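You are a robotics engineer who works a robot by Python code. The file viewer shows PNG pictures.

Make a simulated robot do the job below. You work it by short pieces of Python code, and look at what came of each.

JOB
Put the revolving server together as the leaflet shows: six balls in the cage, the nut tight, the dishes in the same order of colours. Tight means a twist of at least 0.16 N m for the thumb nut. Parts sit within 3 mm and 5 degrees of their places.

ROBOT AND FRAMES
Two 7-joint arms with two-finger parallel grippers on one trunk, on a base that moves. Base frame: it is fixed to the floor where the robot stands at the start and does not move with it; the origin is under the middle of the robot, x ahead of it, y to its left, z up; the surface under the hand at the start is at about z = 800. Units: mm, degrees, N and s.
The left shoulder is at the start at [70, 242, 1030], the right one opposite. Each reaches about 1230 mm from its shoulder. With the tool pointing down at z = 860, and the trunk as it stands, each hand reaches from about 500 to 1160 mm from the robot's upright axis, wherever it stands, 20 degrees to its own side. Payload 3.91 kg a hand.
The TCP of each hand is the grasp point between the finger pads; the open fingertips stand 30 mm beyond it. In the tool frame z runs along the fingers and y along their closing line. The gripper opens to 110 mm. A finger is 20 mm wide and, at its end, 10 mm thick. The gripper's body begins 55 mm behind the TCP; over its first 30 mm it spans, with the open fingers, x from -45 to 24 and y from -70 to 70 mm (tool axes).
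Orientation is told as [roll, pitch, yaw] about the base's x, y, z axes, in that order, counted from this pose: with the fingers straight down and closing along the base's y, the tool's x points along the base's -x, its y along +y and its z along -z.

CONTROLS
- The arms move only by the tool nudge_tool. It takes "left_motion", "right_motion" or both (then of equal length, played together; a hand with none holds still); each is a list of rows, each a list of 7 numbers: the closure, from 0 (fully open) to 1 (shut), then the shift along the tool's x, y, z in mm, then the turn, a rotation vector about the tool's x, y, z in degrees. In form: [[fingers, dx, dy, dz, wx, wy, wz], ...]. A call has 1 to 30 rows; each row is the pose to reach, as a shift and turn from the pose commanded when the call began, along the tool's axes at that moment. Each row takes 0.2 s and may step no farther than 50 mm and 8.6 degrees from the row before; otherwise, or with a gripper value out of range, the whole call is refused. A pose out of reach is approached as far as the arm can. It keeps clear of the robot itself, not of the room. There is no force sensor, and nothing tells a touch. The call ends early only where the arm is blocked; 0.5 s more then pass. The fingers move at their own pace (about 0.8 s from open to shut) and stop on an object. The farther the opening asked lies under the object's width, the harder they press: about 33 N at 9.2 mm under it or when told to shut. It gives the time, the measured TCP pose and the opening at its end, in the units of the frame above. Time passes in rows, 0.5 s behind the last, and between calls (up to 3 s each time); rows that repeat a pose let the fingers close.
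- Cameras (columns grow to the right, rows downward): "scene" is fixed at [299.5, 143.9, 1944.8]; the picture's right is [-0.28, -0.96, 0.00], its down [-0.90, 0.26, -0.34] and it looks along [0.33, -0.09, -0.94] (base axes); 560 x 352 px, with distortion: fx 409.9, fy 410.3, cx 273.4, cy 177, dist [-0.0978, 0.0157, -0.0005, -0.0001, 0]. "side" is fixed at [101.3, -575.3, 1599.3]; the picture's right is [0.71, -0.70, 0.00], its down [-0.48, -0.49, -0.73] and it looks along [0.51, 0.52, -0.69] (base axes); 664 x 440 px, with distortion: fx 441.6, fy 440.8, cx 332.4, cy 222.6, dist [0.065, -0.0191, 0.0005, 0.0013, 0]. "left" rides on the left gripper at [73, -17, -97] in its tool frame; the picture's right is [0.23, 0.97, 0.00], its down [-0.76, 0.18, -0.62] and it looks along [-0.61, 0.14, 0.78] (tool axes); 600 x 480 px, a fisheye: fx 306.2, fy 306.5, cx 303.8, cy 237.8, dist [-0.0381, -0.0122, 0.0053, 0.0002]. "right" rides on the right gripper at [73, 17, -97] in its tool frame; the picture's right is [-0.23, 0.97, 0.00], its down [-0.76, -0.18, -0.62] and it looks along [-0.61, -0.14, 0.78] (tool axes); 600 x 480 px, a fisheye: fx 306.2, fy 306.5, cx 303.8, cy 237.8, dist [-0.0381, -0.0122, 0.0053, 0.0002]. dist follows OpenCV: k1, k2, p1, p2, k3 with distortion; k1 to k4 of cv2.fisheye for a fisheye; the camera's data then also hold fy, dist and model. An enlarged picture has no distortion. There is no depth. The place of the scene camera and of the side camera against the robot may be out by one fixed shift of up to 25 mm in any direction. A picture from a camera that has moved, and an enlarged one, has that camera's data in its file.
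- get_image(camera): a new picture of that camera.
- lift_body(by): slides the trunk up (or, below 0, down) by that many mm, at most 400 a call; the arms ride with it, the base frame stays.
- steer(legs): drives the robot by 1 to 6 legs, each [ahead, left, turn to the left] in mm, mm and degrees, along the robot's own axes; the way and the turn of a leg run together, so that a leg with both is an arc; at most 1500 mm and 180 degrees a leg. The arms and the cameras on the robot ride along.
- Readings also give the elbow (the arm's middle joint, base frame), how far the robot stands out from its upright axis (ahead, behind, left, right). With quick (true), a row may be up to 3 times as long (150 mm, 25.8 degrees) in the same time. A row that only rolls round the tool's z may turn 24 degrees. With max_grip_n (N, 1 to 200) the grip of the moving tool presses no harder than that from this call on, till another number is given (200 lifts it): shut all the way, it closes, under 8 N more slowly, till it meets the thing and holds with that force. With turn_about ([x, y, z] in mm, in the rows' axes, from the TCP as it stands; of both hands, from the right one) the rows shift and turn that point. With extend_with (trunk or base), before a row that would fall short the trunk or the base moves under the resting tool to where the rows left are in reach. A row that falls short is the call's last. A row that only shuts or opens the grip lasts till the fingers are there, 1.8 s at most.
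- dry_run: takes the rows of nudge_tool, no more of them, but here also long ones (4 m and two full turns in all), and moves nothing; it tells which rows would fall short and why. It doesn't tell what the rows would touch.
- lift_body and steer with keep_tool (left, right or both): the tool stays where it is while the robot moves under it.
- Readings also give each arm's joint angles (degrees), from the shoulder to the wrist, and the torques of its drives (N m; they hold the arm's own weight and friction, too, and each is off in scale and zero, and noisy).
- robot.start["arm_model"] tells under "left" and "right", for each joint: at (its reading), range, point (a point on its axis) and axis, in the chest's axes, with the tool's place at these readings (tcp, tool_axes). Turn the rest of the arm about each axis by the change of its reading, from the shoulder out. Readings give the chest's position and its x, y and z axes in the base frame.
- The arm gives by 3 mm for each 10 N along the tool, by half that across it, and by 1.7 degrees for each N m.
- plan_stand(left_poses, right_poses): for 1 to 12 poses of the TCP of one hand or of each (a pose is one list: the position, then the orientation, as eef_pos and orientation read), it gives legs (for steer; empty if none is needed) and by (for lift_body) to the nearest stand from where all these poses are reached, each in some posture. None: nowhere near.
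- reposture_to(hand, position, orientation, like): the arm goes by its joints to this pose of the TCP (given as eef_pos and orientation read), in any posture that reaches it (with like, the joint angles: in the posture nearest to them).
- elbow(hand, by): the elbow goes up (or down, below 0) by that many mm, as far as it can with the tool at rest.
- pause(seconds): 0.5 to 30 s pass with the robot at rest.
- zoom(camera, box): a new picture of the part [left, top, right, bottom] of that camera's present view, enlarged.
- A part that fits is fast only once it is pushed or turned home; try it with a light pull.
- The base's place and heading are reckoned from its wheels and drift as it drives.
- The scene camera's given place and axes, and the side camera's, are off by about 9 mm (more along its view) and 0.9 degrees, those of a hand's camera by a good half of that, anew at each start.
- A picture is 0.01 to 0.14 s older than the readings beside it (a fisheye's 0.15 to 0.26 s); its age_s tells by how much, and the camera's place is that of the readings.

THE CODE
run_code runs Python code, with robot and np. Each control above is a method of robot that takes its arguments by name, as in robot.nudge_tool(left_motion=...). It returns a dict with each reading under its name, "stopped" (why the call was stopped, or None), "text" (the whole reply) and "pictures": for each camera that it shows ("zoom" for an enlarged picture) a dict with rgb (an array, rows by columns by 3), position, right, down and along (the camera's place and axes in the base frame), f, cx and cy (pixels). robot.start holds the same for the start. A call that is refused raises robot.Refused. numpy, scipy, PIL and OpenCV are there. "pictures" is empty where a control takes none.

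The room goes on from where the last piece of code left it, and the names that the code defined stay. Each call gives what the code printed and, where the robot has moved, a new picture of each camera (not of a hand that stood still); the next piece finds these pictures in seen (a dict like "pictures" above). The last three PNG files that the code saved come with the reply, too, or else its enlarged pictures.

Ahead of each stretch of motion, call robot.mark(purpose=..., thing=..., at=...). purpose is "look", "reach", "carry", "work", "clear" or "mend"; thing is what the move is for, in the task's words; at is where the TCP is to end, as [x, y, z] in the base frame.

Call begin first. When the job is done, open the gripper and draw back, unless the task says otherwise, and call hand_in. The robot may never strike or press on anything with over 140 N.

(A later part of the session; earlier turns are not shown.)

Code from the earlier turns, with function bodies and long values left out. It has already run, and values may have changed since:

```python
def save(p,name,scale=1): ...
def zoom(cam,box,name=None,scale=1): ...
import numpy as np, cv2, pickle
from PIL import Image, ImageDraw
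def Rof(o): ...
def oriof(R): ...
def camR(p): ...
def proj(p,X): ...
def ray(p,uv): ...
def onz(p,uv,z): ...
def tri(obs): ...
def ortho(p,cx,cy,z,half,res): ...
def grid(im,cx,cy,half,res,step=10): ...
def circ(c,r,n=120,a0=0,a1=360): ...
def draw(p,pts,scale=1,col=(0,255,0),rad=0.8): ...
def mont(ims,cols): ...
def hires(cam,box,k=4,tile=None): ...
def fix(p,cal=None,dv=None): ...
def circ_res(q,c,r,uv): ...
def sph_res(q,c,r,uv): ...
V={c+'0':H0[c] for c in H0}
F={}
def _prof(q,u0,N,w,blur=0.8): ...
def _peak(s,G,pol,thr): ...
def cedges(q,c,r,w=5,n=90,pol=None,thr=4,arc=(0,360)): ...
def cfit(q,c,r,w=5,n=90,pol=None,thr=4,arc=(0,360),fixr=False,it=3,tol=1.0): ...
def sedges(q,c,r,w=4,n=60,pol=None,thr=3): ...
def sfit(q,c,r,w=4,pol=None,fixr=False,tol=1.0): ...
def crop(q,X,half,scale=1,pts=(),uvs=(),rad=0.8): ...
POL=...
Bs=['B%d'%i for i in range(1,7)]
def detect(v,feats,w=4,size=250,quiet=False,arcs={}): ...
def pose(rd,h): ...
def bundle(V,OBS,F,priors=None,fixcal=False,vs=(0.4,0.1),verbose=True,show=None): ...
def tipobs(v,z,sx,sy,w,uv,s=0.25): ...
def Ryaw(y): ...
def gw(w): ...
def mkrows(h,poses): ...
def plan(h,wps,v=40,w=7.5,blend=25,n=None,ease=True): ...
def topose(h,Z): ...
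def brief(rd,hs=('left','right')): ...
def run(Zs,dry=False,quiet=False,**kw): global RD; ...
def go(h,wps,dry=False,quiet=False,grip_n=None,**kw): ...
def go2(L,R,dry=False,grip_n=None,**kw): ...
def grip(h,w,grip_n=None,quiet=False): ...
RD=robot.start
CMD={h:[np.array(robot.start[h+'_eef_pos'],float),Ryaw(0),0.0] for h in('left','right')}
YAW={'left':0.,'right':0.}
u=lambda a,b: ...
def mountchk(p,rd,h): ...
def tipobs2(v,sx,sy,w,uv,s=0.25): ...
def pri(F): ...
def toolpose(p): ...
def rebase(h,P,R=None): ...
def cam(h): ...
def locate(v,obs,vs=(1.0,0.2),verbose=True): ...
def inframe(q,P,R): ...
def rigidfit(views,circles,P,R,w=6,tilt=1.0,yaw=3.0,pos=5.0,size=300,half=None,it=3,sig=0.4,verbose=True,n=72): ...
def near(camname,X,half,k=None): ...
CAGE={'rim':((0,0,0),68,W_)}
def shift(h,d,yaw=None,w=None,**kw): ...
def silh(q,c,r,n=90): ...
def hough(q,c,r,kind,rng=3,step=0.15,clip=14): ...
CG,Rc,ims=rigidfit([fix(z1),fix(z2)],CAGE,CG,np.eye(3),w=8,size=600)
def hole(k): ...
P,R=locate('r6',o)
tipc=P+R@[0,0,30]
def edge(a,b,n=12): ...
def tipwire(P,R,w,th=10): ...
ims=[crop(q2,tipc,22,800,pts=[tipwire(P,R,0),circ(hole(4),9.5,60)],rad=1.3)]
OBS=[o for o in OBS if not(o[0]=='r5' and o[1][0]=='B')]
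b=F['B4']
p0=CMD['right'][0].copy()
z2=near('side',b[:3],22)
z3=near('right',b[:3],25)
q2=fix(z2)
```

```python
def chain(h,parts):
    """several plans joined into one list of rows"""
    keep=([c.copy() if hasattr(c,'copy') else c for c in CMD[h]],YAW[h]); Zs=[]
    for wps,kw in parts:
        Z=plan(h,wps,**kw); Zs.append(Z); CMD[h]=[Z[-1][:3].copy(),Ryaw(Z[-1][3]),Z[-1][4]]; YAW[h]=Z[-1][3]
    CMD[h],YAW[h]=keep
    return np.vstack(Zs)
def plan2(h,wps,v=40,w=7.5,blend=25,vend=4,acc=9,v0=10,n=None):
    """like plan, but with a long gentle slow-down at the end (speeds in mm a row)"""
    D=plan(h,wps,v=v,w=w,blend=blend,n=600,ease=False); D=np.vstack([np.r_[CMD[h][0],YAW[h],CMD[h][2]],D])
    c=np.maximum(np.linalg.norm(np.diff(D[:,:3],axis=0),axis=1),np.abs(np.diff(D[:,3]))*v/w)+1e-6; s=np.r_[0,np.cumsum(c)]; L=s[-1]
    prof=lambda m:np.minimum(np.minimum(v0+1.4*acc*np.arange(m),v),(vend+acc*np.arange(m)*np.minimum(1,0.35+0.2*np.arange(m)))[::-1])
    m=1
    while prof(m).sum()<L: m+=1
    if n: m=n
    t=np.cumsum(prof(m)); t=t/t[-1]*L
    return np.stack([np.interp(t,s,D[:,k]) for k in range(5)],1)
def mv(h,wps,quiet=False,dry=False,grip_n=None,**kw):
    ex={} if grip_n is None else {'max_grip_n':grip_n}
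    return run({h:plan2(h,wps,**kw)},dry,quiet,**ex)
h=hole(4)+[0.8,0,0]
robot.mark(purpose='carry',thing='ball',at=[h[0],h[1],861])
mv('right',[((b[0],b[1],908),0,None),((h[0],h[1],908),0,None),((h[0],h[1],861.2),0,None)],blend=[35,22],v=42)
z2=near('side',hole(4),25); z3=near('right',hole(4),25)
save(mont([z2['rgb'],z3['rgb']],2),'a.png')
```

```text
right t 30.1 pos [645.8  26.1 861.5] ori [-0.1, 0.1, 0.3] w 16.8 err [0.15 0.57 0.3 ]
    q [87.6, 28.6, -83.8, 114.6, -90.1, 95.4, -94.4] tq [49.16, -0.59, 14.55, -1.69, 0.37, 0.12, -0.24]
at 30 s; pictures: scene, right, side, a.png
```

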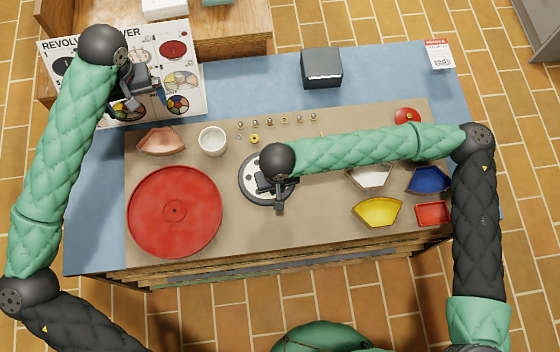

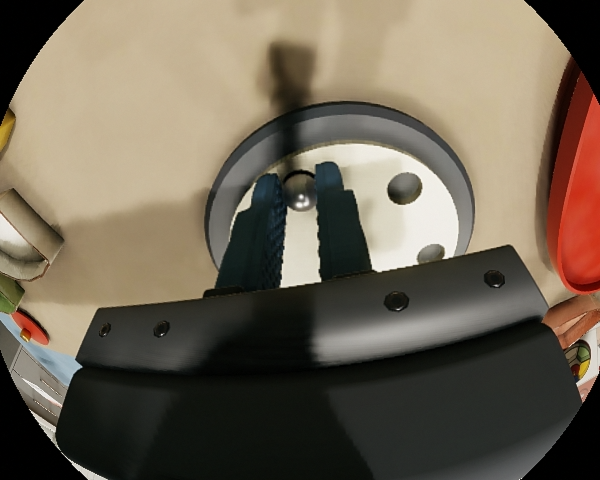

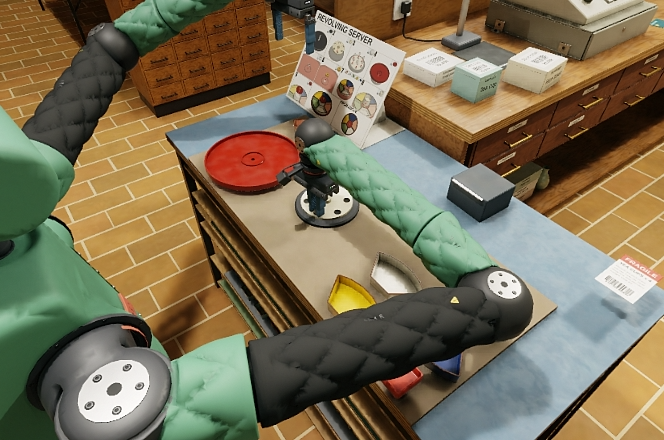

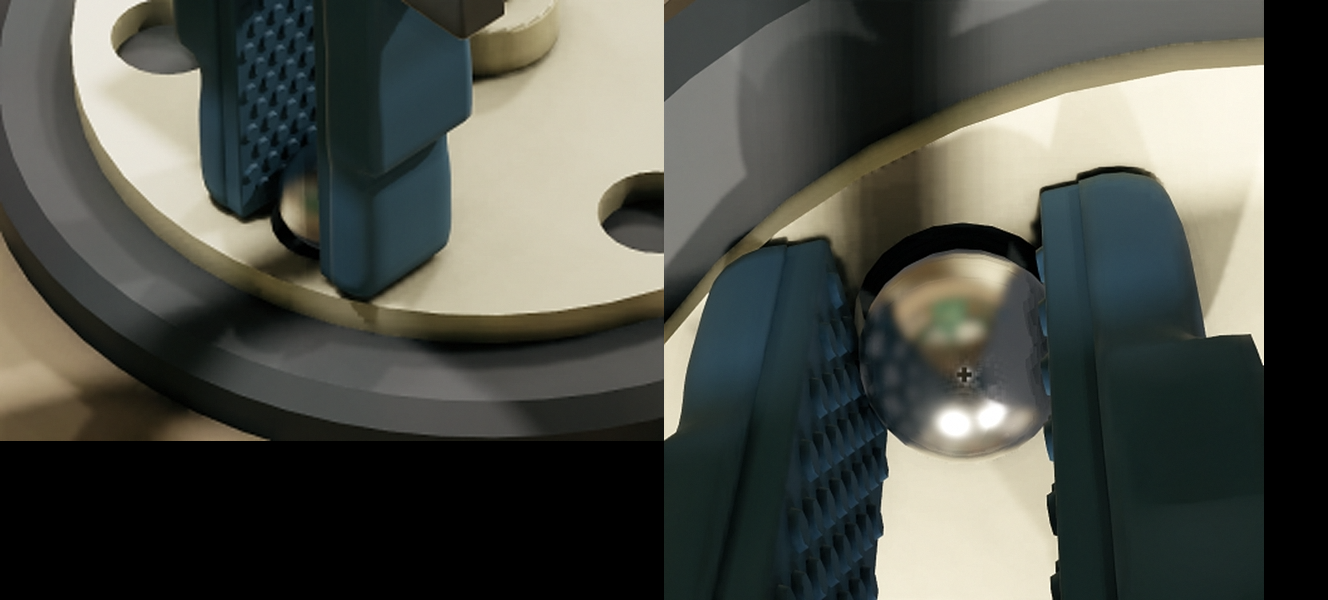

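```python
def cagefit(skip=(),show=None):
    global CG,Rc
    z1=near('scene',CG,90); z2=near('side',CG,80)
    CG,Rc,ims=rigidfit([fix(z1),fix(z2)],{k:v for k,v in CAGE.items() if k not in skip},CG,Rc,w=6,size=600,tilt=0.2)
    if show: save(mont(ims,2),show)
DONE=['H4']
def fetch(bn,clearz=908):
    p0=CMD['right'][0].copy()
    robot.mark(purpose='clear',thing='ball',at=[p0[0],p0[1],clearz])
    grip('right',27,quiet=True)
    b=F[bn]; robot.mark(purpose='reach',thing='ball',at=[b[0],b[1],850])
    mv('right',[((p0[0],p0[1],clearz),0,28),((b[0],b[1],clearz),0,30),((b[0],b[1],850),0,28)],blend=[20,35],v=42)
    r=grip('right',0,grip_n=15,quiet=True); w=r['right_grip_width']; print('width',w)
    return 15.5<w<18.5
def put(bn,k,clearz=908):
    b=F[bn]; h=hole(k)+[0.5,0,0]
    robot.mark(purpose='carry',thing='ball',at=[h[0],h[1],861.2])
    r=mv('right',[((b[0],b[1],clearz),0,None),((h[0],h[1],clearz),0,None),((h[0],h[1],861.2),0,None)],blend=[35,22],v=42)
    DONE.append('H%d'%k)
    return near('right',hole(k),25)['rgb']
ok=fetch('B5'); cagefit(DONE,'a.png')
if ok: save(put('B5',3),'b.png')
```

```text
right t 34.1 pos [ 854.4 -104.5  847.7] ori [-0.3, -0.2, 0.1] w 28.8 err [ 0.05  1.06 -2.3 ]
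    q [87.2, 32.9, -83.8, 90.7, -93.0, 94.5, -122.5] tq [54.2, -0.19, 15.07, -0.39, 0.28, 0.04, -0.27]
width 16.6
  inliers 432 / 432 rms 0.13
  inliers 432 / 432 rms 0.13
P [694.34  41.07 829.55] rot [ 0.03  0.04 -0.24]
right t 38.2 pos [682.2  -8.7 859.7] ori [-0.2, -0.1, 0.1] w 16.6 err [-1.39  1.   -1.5 ]
    q [87.5, 31.5, -83.4, 111.8, -90.6, 95.7, -100.0] tq [48.74, -0.42, 14.58, -1.18, 0.23, 0.02, -0.3]
at 38 s; pictures: scene, right, side, a.png, b.png
```

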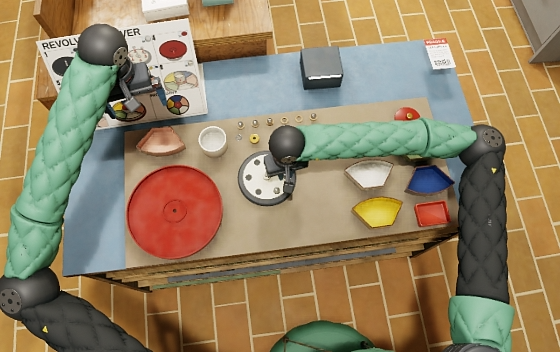

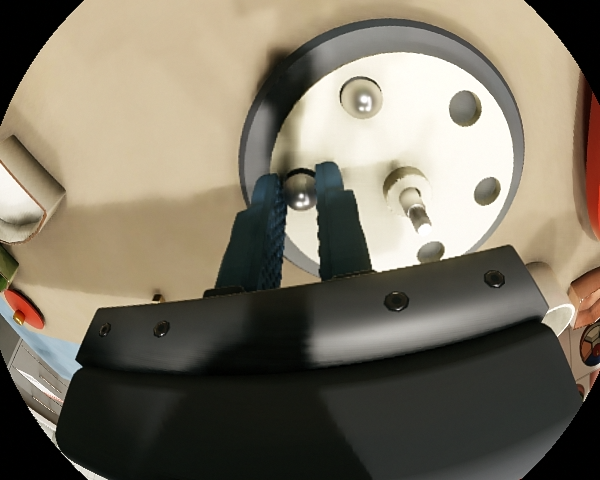

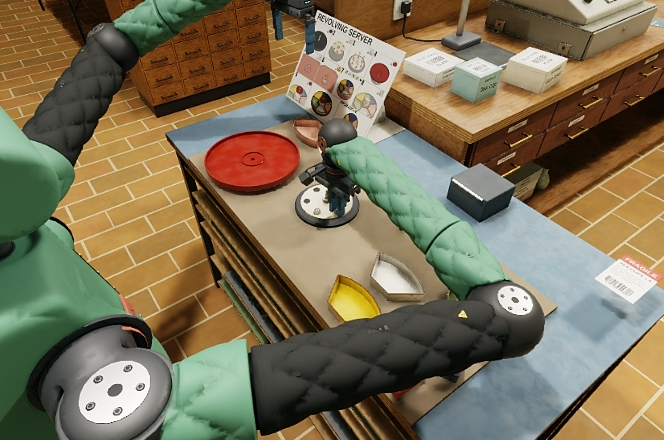

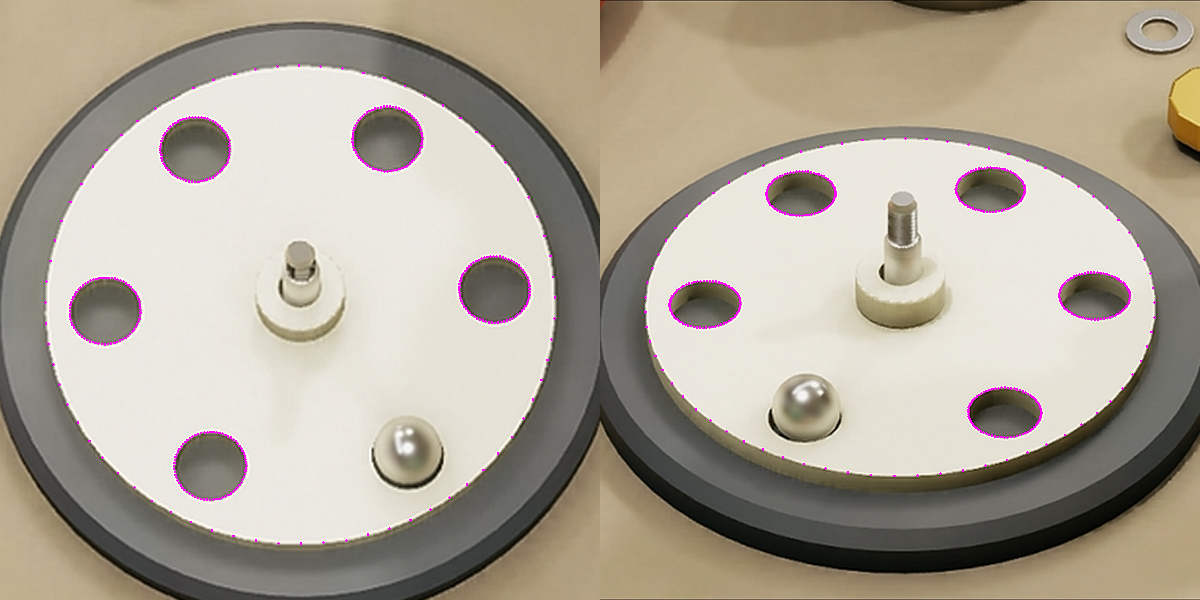

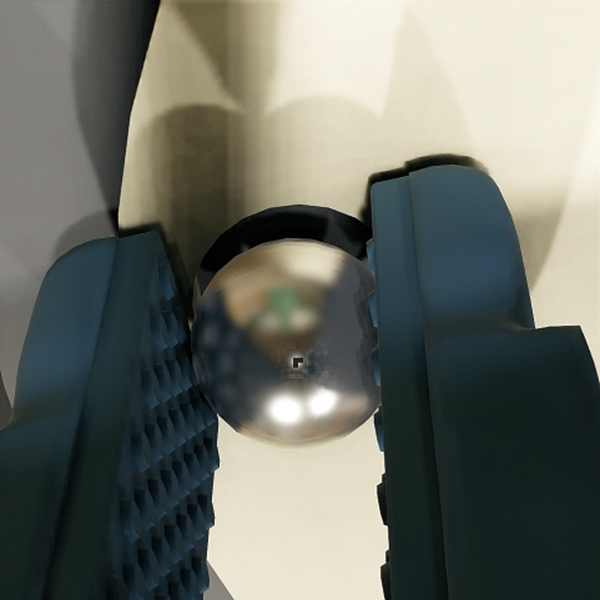

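```python
ims=[]
for bn,k in(('B6',2),('B3',1)):
    ok=fetch(bn); cagefit(DONE,'a.png')
    if not ok: break
    ims.append(put(bn,k))
save(mont(ims,2),'b.png')
```

```text
right t 41.8 pos [ 848.1 -149.9  849.8] ori [-0.3, -0.1, -0.2] w 28.5 err [ 0.35  0.04 -0.2 ]
    q [86.8, 37.0, -83.0, 92.7, -93.0, 95.1, -124.3] tq [52.89, -0.68, 15.05, -0.88, 0.21, 0.06, -0.29]
width 16.7
  inliers 360 / 360 rms 0.14
  inliers 359 / 360 rms 0.13
P [694.35  41.04 829.55] rot [ 0.03  0.04 -0.23]
right t 45.7 pos [733.8   6.2 861.9] ori [-0.1, 0.2, -0.1] w 16.7 err [0.6  0.28 0.7 ]
    q [87.5, 28.5, -83.3, 104.1, -91.2, 95.8, -104.4] tq [48.57, -0.18, 13.13, -1.23, 0.08, -0.05, -0.34]
right t 49.5 pos [867.4 -16.7 849.2] ori [-0.2, 0.3, 0.0] w 28.7 err [-0.29 -0.02 -0.8 ]
    q [87.6, 24.2, -84.0, 84.7, -93.0, 94.7, -119.7] tq [57.32, -1.21, 14.74, -0.54, 0.31, 0.12, -0.28]
width 16.6
  inliers 288 / 288 rms 0.12
  inliers 288 / 288 rms 0.13
P [694.4   40.07 829.55] rot [ 0.02  0.04 -0.01]
right t 52.9 pos [744.5  55.7 859.8] ori [-0.1, 0.0, 0.0] w 16.6 err [ 0.07 -0.21 -1.4 ]
    q [87.8, 23.1, -83.9, 99.8, -91.7, 95.3, -103.4] tq [52.01, -0.15, 14.67, -1.64, 0.1, 0.01, -0.34]
at 53 s; pictures: scene, right, side, a.png, b.png
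```

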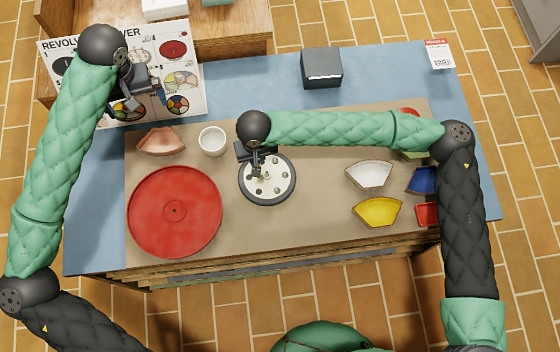

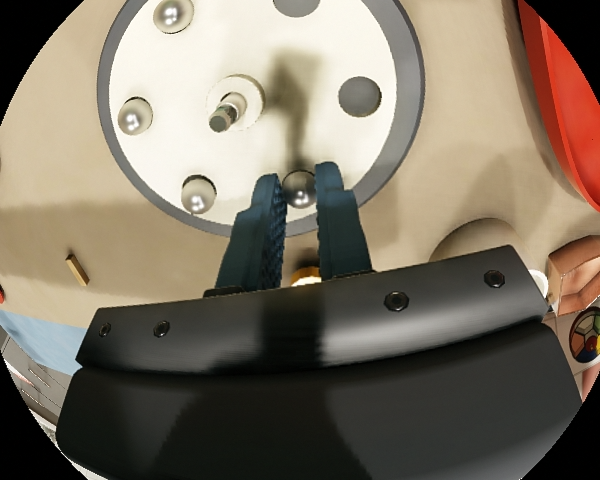

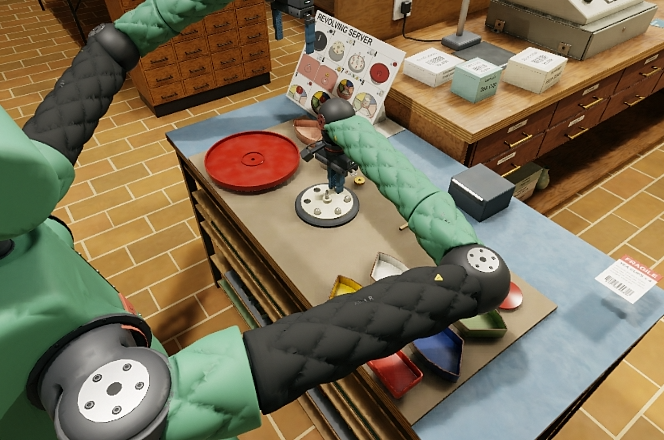

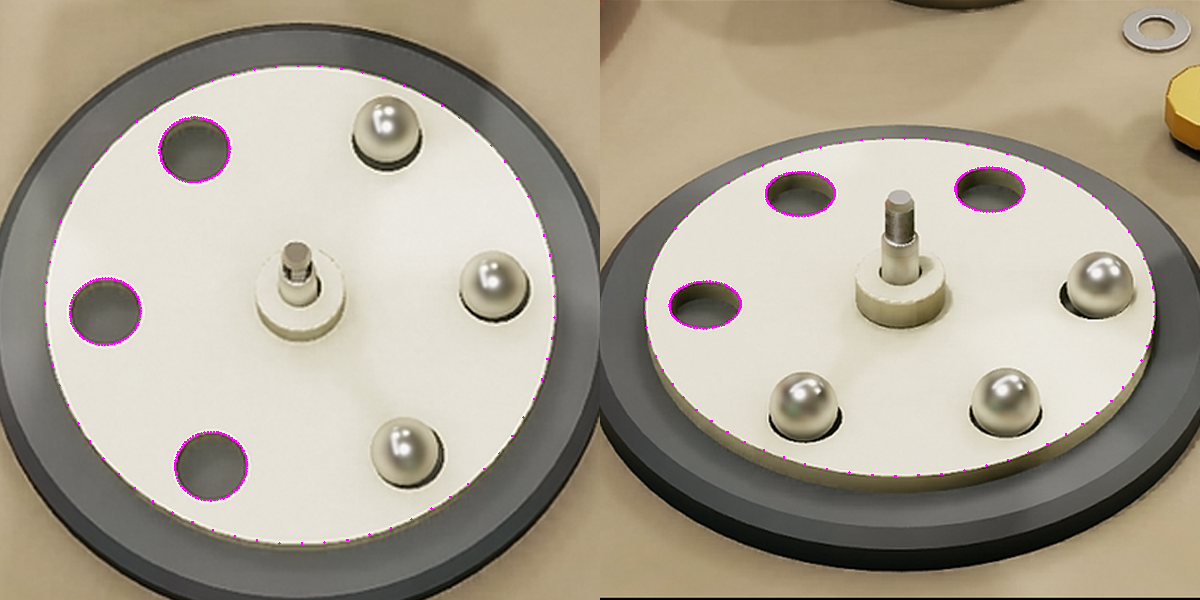

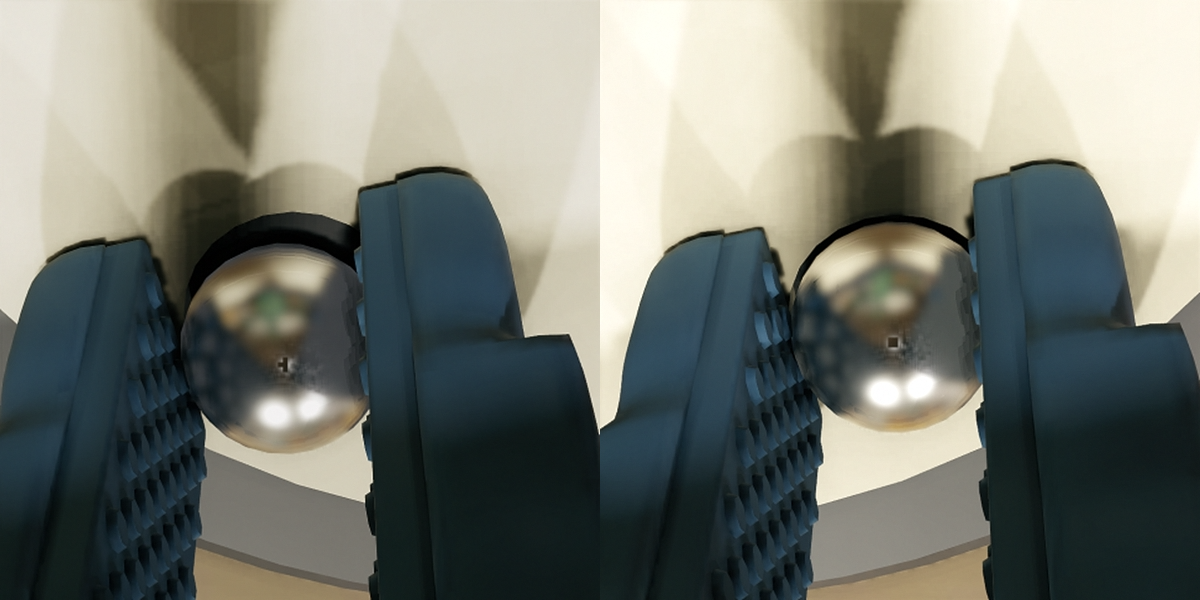

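```python
print('leaflet corner',onz(fix(V['scene0']),np.array([372+460.,117+340]),809))
ims=[]
for bn,k in(('B2',5),('B1',6)):
    ok=fetch(bn); cagefit(DONE,'a.png')
    if not ok: break
    ims.append(put(bn,k))
save(mont(ims,2),'b.png')
```

```text
leaflet corner [951.59 161.39 809.  ]
right t 56.2 pos [873.8  27.8 849.3] ori [0.0, -0.1, 0.0] w 27.7 err [-0.38 -0.07 -0.7 ]
    q [87.8, 20.0, -84.3, 81.5, -93.4, 94.2, -118.6] tq [58.52, -0.4, 15.18, -0.39, 0.41, -0.02, -0.2]
width 16.6
  inliers 216 / 216 rms 0.11
  inliers 215 / 215 rms 0.15
P [694.67  39.73 829.56] rot [ 0.02  0.04 -0.1 ]
right t 60.0 pos [657.9  74.7 859.1] ori [-0.3, 0.0, -0.1] w 16.6 err [ 1.15 -0.06 -2.1 ]
    q [88.2, 23.0, -84.1, 110.0, -90.3, 95.6, -93.0] tq [49.32, -1.7, 14.06, -1.44, 0.12, -0.17, -0.24]
right t 63.4 pos [881.3  72.  847.2] ori [-0.2, 0.1, 0.0] w 28.7 err [ 0.43 -0.6  -2.8 ]
    q [88.5, 15.5, -84.6, 77.4, -93.0, 94.3, -118.1] tq [59.44, -0.5, 14.88, -0.4, 0.26, -0.02, -0.3]
width 16.4
  inliers 144 / 144 rms 0.12
  inliers 143 / 143 rms 0.15
P [694.97  39.9  829.44] rot [0.03 0.04 0.03]
right t 67.3 pos [706.2  91.1 858.9] ori [0.0, 0.2, -0.1] w 16.4 err [-0.28  0.38 -2.3 ]
    q [87.9, 20.6, -84.1, 102.7, -91.2, 95.4, -98.0] tq [52.09, -0.94, 14.89, -1.69, 0.28, -0.02, -0.3]
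at 67 s; pictures: scene, right, side, a.png, b.png
```

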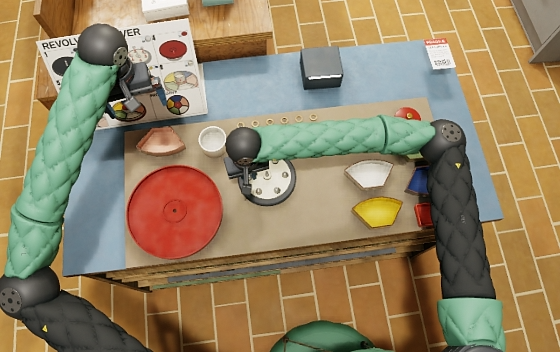

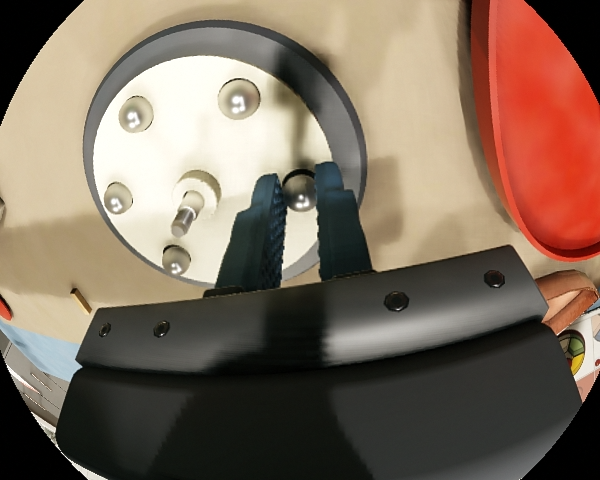

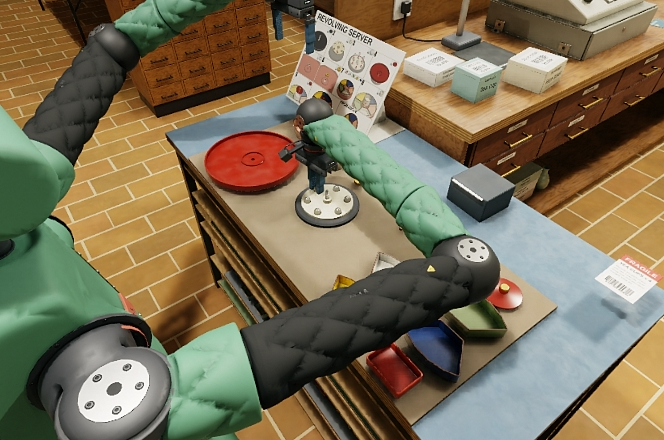

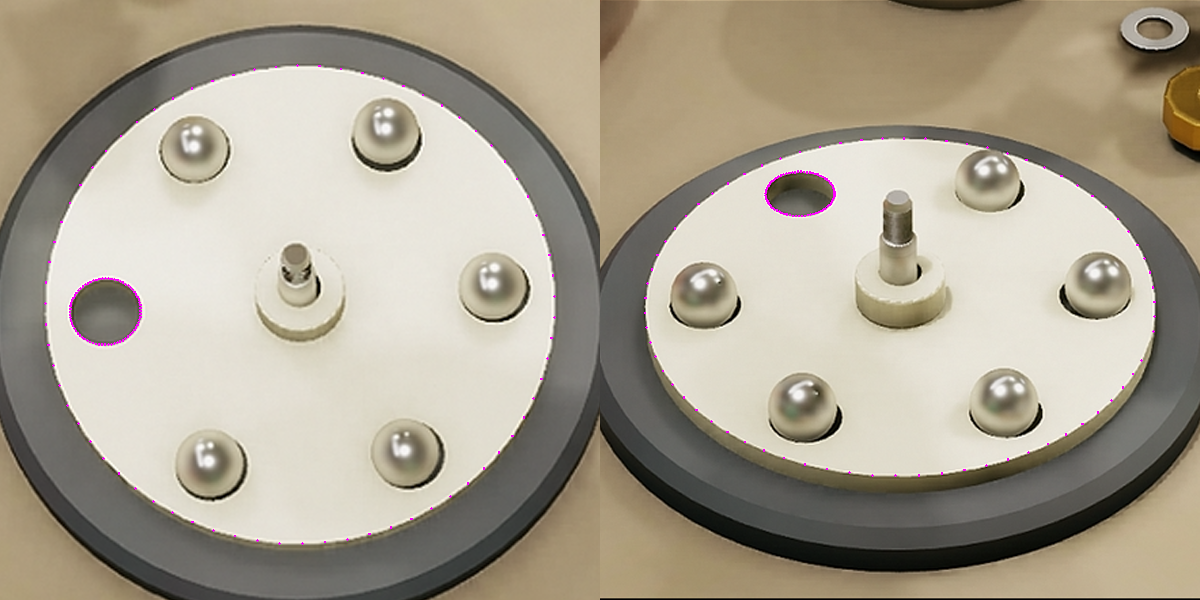

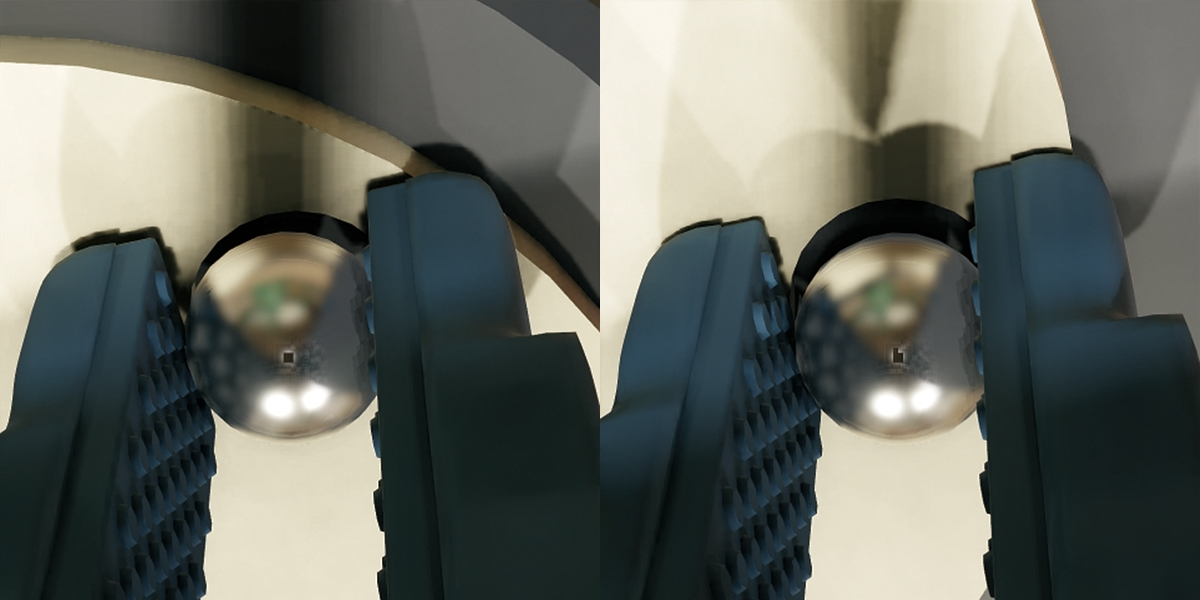

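```python
def mv2(L,R,dry=False,grip_n=None,**kw):
    n=max(len(plan2('left',L,**kw)),len(plan2('right',R,**kw))); ex={} if grip_n is None else {'max_grip_n':grip_n}
    return run({'left':plan2('left',L,n=n,**kw),'right':plan2('right',R,n=n,**kw)},dry,**ex)
T=F['trayH'][:3].copy(); p0=CMD['right'][0].copy()
print(CMD['left'][0],RD['left_eef_pos'])
Lw=[((T[0],T[1]+133,950),0,40),((T[0],T[1]+133,888),0,28)]
Rw=[((p0[0],p0[1],915),0,28),((T[0],T[1]-133,915),0,28),((T[0],T[1]-133,888),0,28)]
r=mv2(Lw,Rw,dry=True,blend=25)
if 'every row is in reach' in r['text']:
    robot.mark(purpose='clear',thing='ball',at=[p0[0],p0[1],915])
    grip('right',27,quiet=True)
    robot.mark(purpose='reach',thing='tray',at=[T[0],T[1]-133,865.3])
    mv2(Lw,Rw,blend=25,v=42)
```

```text
[ 834.   300.9 1146.4] [833.6, 302.6, 1144.6]
every row is in reach
left t 72.3 pos [663.5 451.6 890.2] ori [-0.2, 0.1, -0.1] w 28.0 err [-0.91  1.74  2.2 ]
    q [98.0, 73.6, -91.7, 115.1, 94.3, -94.2, 41.5] tq [27.42, -2.67, 20.55, -3.48, 0.26, -0.19, -0.13]
right t 72.3 pos [663.8 184.3 886.1] ori [-0.3, -0.1, -0.1] w 27.6 err [-0.61  0.44 -1.9 ]
    q [90.0, 11.5, -83.3, 100.4, -89.5, 96.6, -91.0] tq [52.23, -1.07, 15.16, -1.6, 0.33, 0.06, -0.3]
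at 72 s; pictures: scene, right, left, side
```

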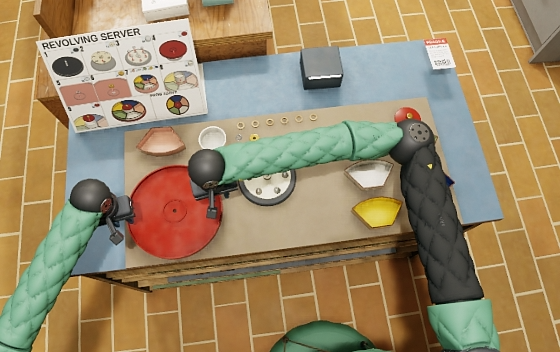

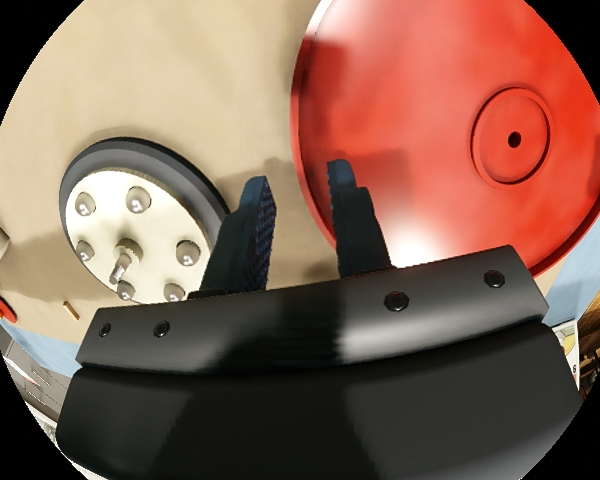

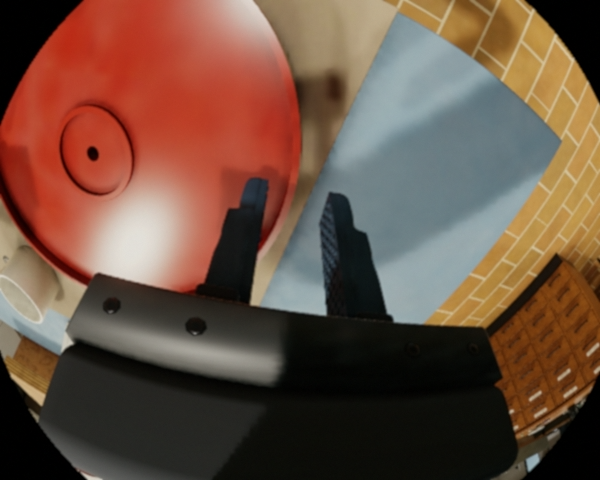

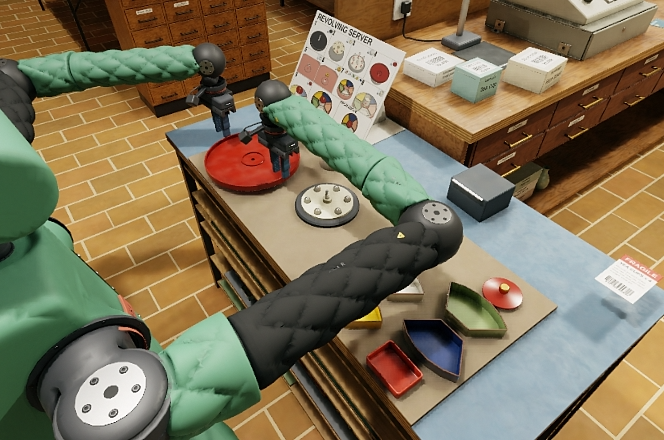

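```python
a=zoom('scene',[32,18,212,134]); a2=zoom('scene',[135,80,210,127])
save(mont([a['rgb'],a2['rgb']],1),'a.png',1.8)
z2=near('side',CG,70); save(z2,'b.png',1.4)
V['r7']=hires('right',[50,0,600,300],tile=(140,150)); V['l7']=hires('left',[0,0,360,290],tile=(120,145))
POL['ringI']=None; POL['ringO']=None
oR,i1=detect('r7',['trayO','trayI','trayH','base','spT'],w=10,size=400,arcs={'base':(130,290)})
oL,i2=detect('l7',['trayO','trayI','trayH'],w=10,size=400)
save(mont(i1+i2,4),'c.png')
PR,RR=locate('r7',oR); PL,RL=locate('l7',oL); print(PR-CMD['right'][0],PL-CMD['left'][0])
```

```text
r7 trayO d [-0.71 -1.59] r 134.09 n 24 rms 0.10
r7 trayI d [-0.76 -1.58] r 130.13 n 24 rms 0.25
r7 trayH d [-0.9  -1.87] r 5.59 n 90 rms 0.11
r7 base d [-1.14  0.79] r 79.76 n 55 rms 0.24
r7 spT d [-0.43  3.19] r 2.57 n 26 rms 0.48
l7 trayO d [-0.75 -1.17] r 135.51 n 12 rms 0.27
l7 trayI d [ 2.25 -2.34] r 132.59 n 26 rms 0.28
l7 trayH d [ 2.48 -2.07] r 5.57 n 90 rms 0.20
r7 dv [-0.18  1.57  1.42 -0.18 -0.05 -0.16] cost 92.5 tool [661.95 184.63 886.12] [-0.49 -0.17 -0.1 ]
l7 dv [-1.66  0.42 -1.52  0.14 -0.07 -0.05] cost 3.3 tool [661.71 451.77 889.85] [-0.01 -0.07 -0.2 ]
[-2.47  0.76 -1.88] [-2.7   1.9   1.85]
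at 72 s; pictures: a.png, b.png, c.png
```

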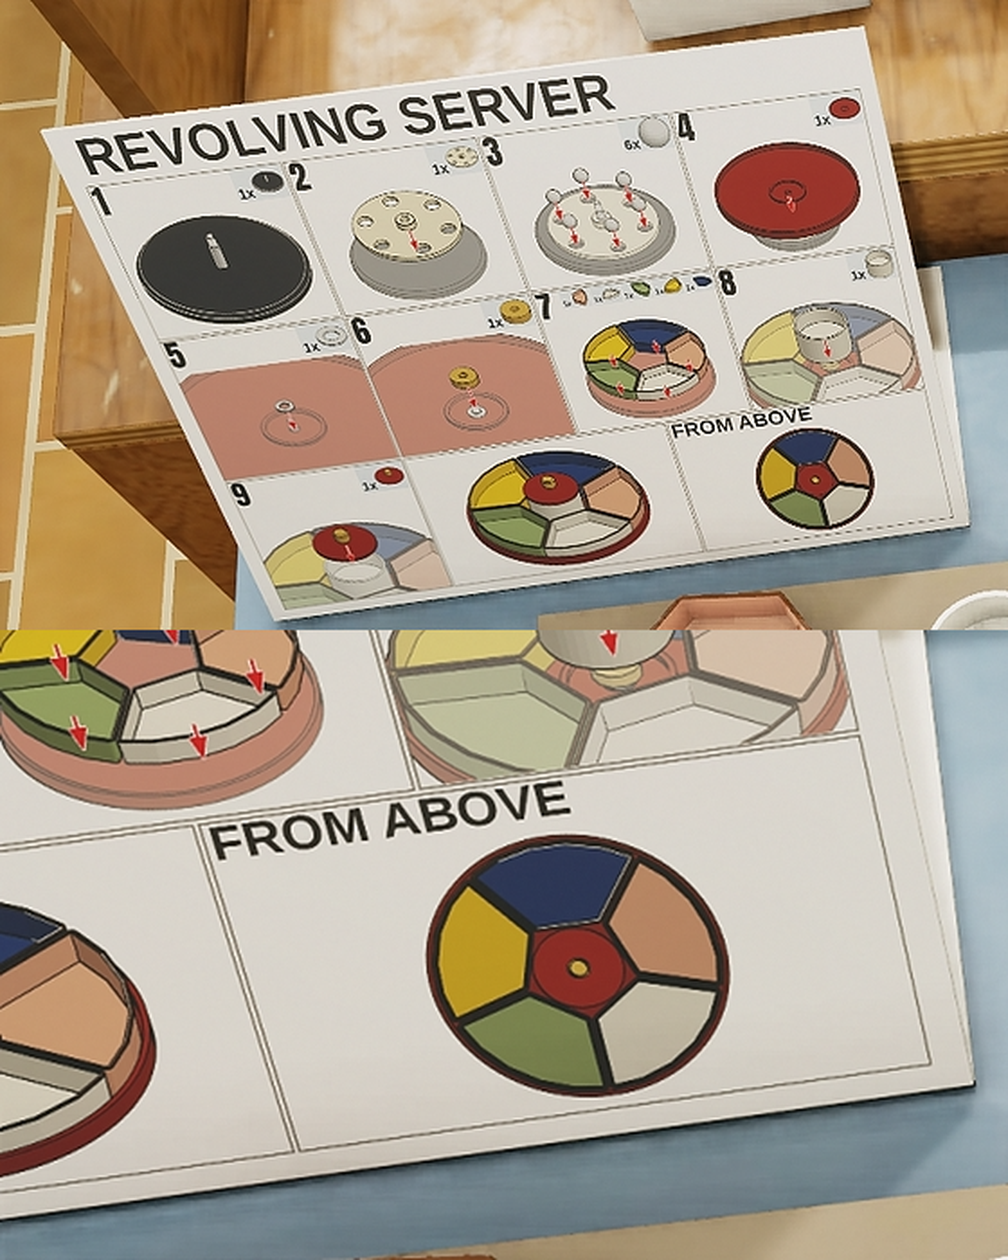

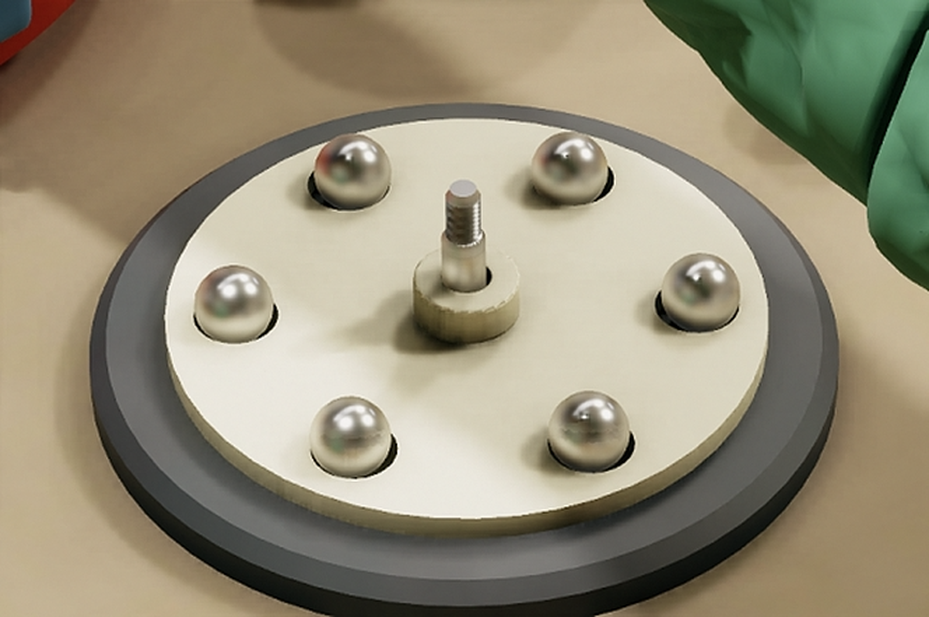

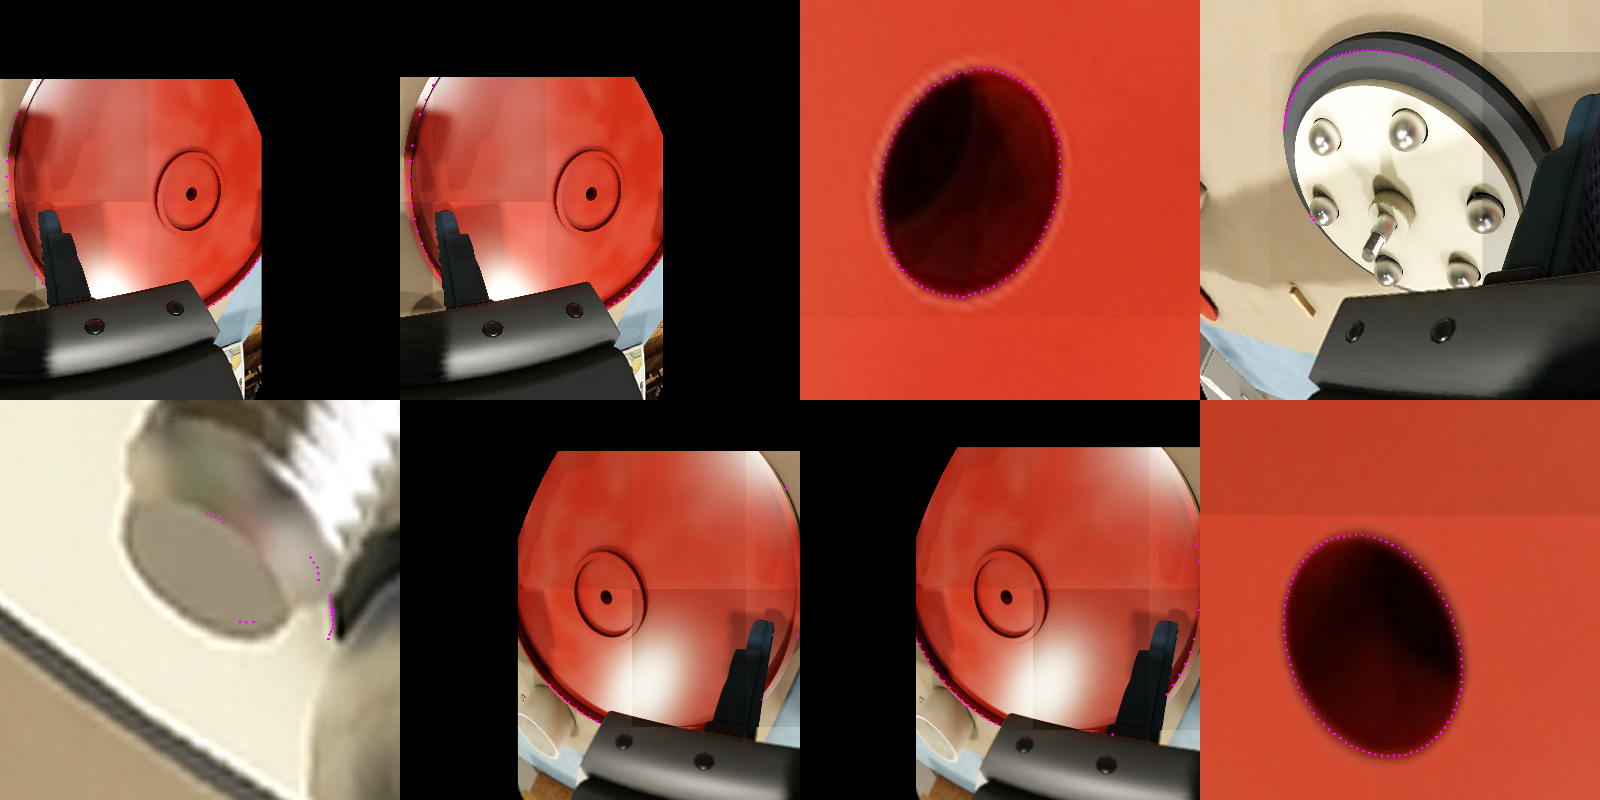

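```python
def det(v,f,w=4,n=360,arc=(0,360),pol='def',tol=1.0,s=0.4):
    q=fix(V[v]); g=F[f]; c,r,uv,e=cfit(q,g[:3],g[3],w,n=n,pol=POL.get(f) if pol=='def' else pol,arc=arc,tol=tol)
    print(v,f,'d',(c-g[:3])[:2],'r %.2f n %d rms %.2f'%(r,len(uv),e)); return (v,f,'c',uv,s)
oR=[o for o in oR if o[1] in('trayH','base')]
locate('r7',oR)
oR+=[det('r7','trayO',6,pol=(-1,1,1),tol=1.5),det('r7','trayI',6,pol=None,tol=1.5),det('r7','spT',8,n=60,pol=None)]
oL=[o for o in oL if o[1]=='trayH']+[det('l7','trayO',6,pol=(-1,1,1),tol=1.5),det('l7','trayI',6,pol=None,tol=1.5)]
def ov(v,obs,box,sc=1,pts=()):
    im=Image.fromarray(V[v]['rgb']); d=ImageDraw.Draw(im)
    for o in obs:
        for a,b in o[3]: d.ellipse([a-1,b-1,a+1,b+1],fill=(0,255,0))
    for P in pts:
        for a,b in proj(fix(V[v]),P): d.ellipse([a-1,b-1,a+1,b+1],fill=(0,255,255))
    im=im.crop([4*x for x in box]); return np.array(im.resize((int(im.width*sc),int(im.height*sc))))
save(ov('r7',oR,[230,0,600,300]),'a.png'); save(ov('l7',oL,[0,0,360,290]),'b.png')
```

```text
r7 dv [ 0.09  1.55  1.33 -0.13 -0.01 -0.13] cost 5.6 tool [662.15 184.72 885.96] [-0.44 -0.13 -0.07]
r7 trayO d [0.29 0.09] r 134.93 n 97 rms 0.28
r7 trayI d [0.24 0.14] r 130.97 n 105 rms 0.34
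r7 spT d [ 0.1  -0.18] r 2.97 n 57 rms 0.24
l7 trayO d [0.17 0.  ] r 134.95 n 76 rms 0.31
l7 trayI d [0.02 0.02] r 130.85 n 119 rms 0.21
at 72 s; pictures: a.png, b.png
```

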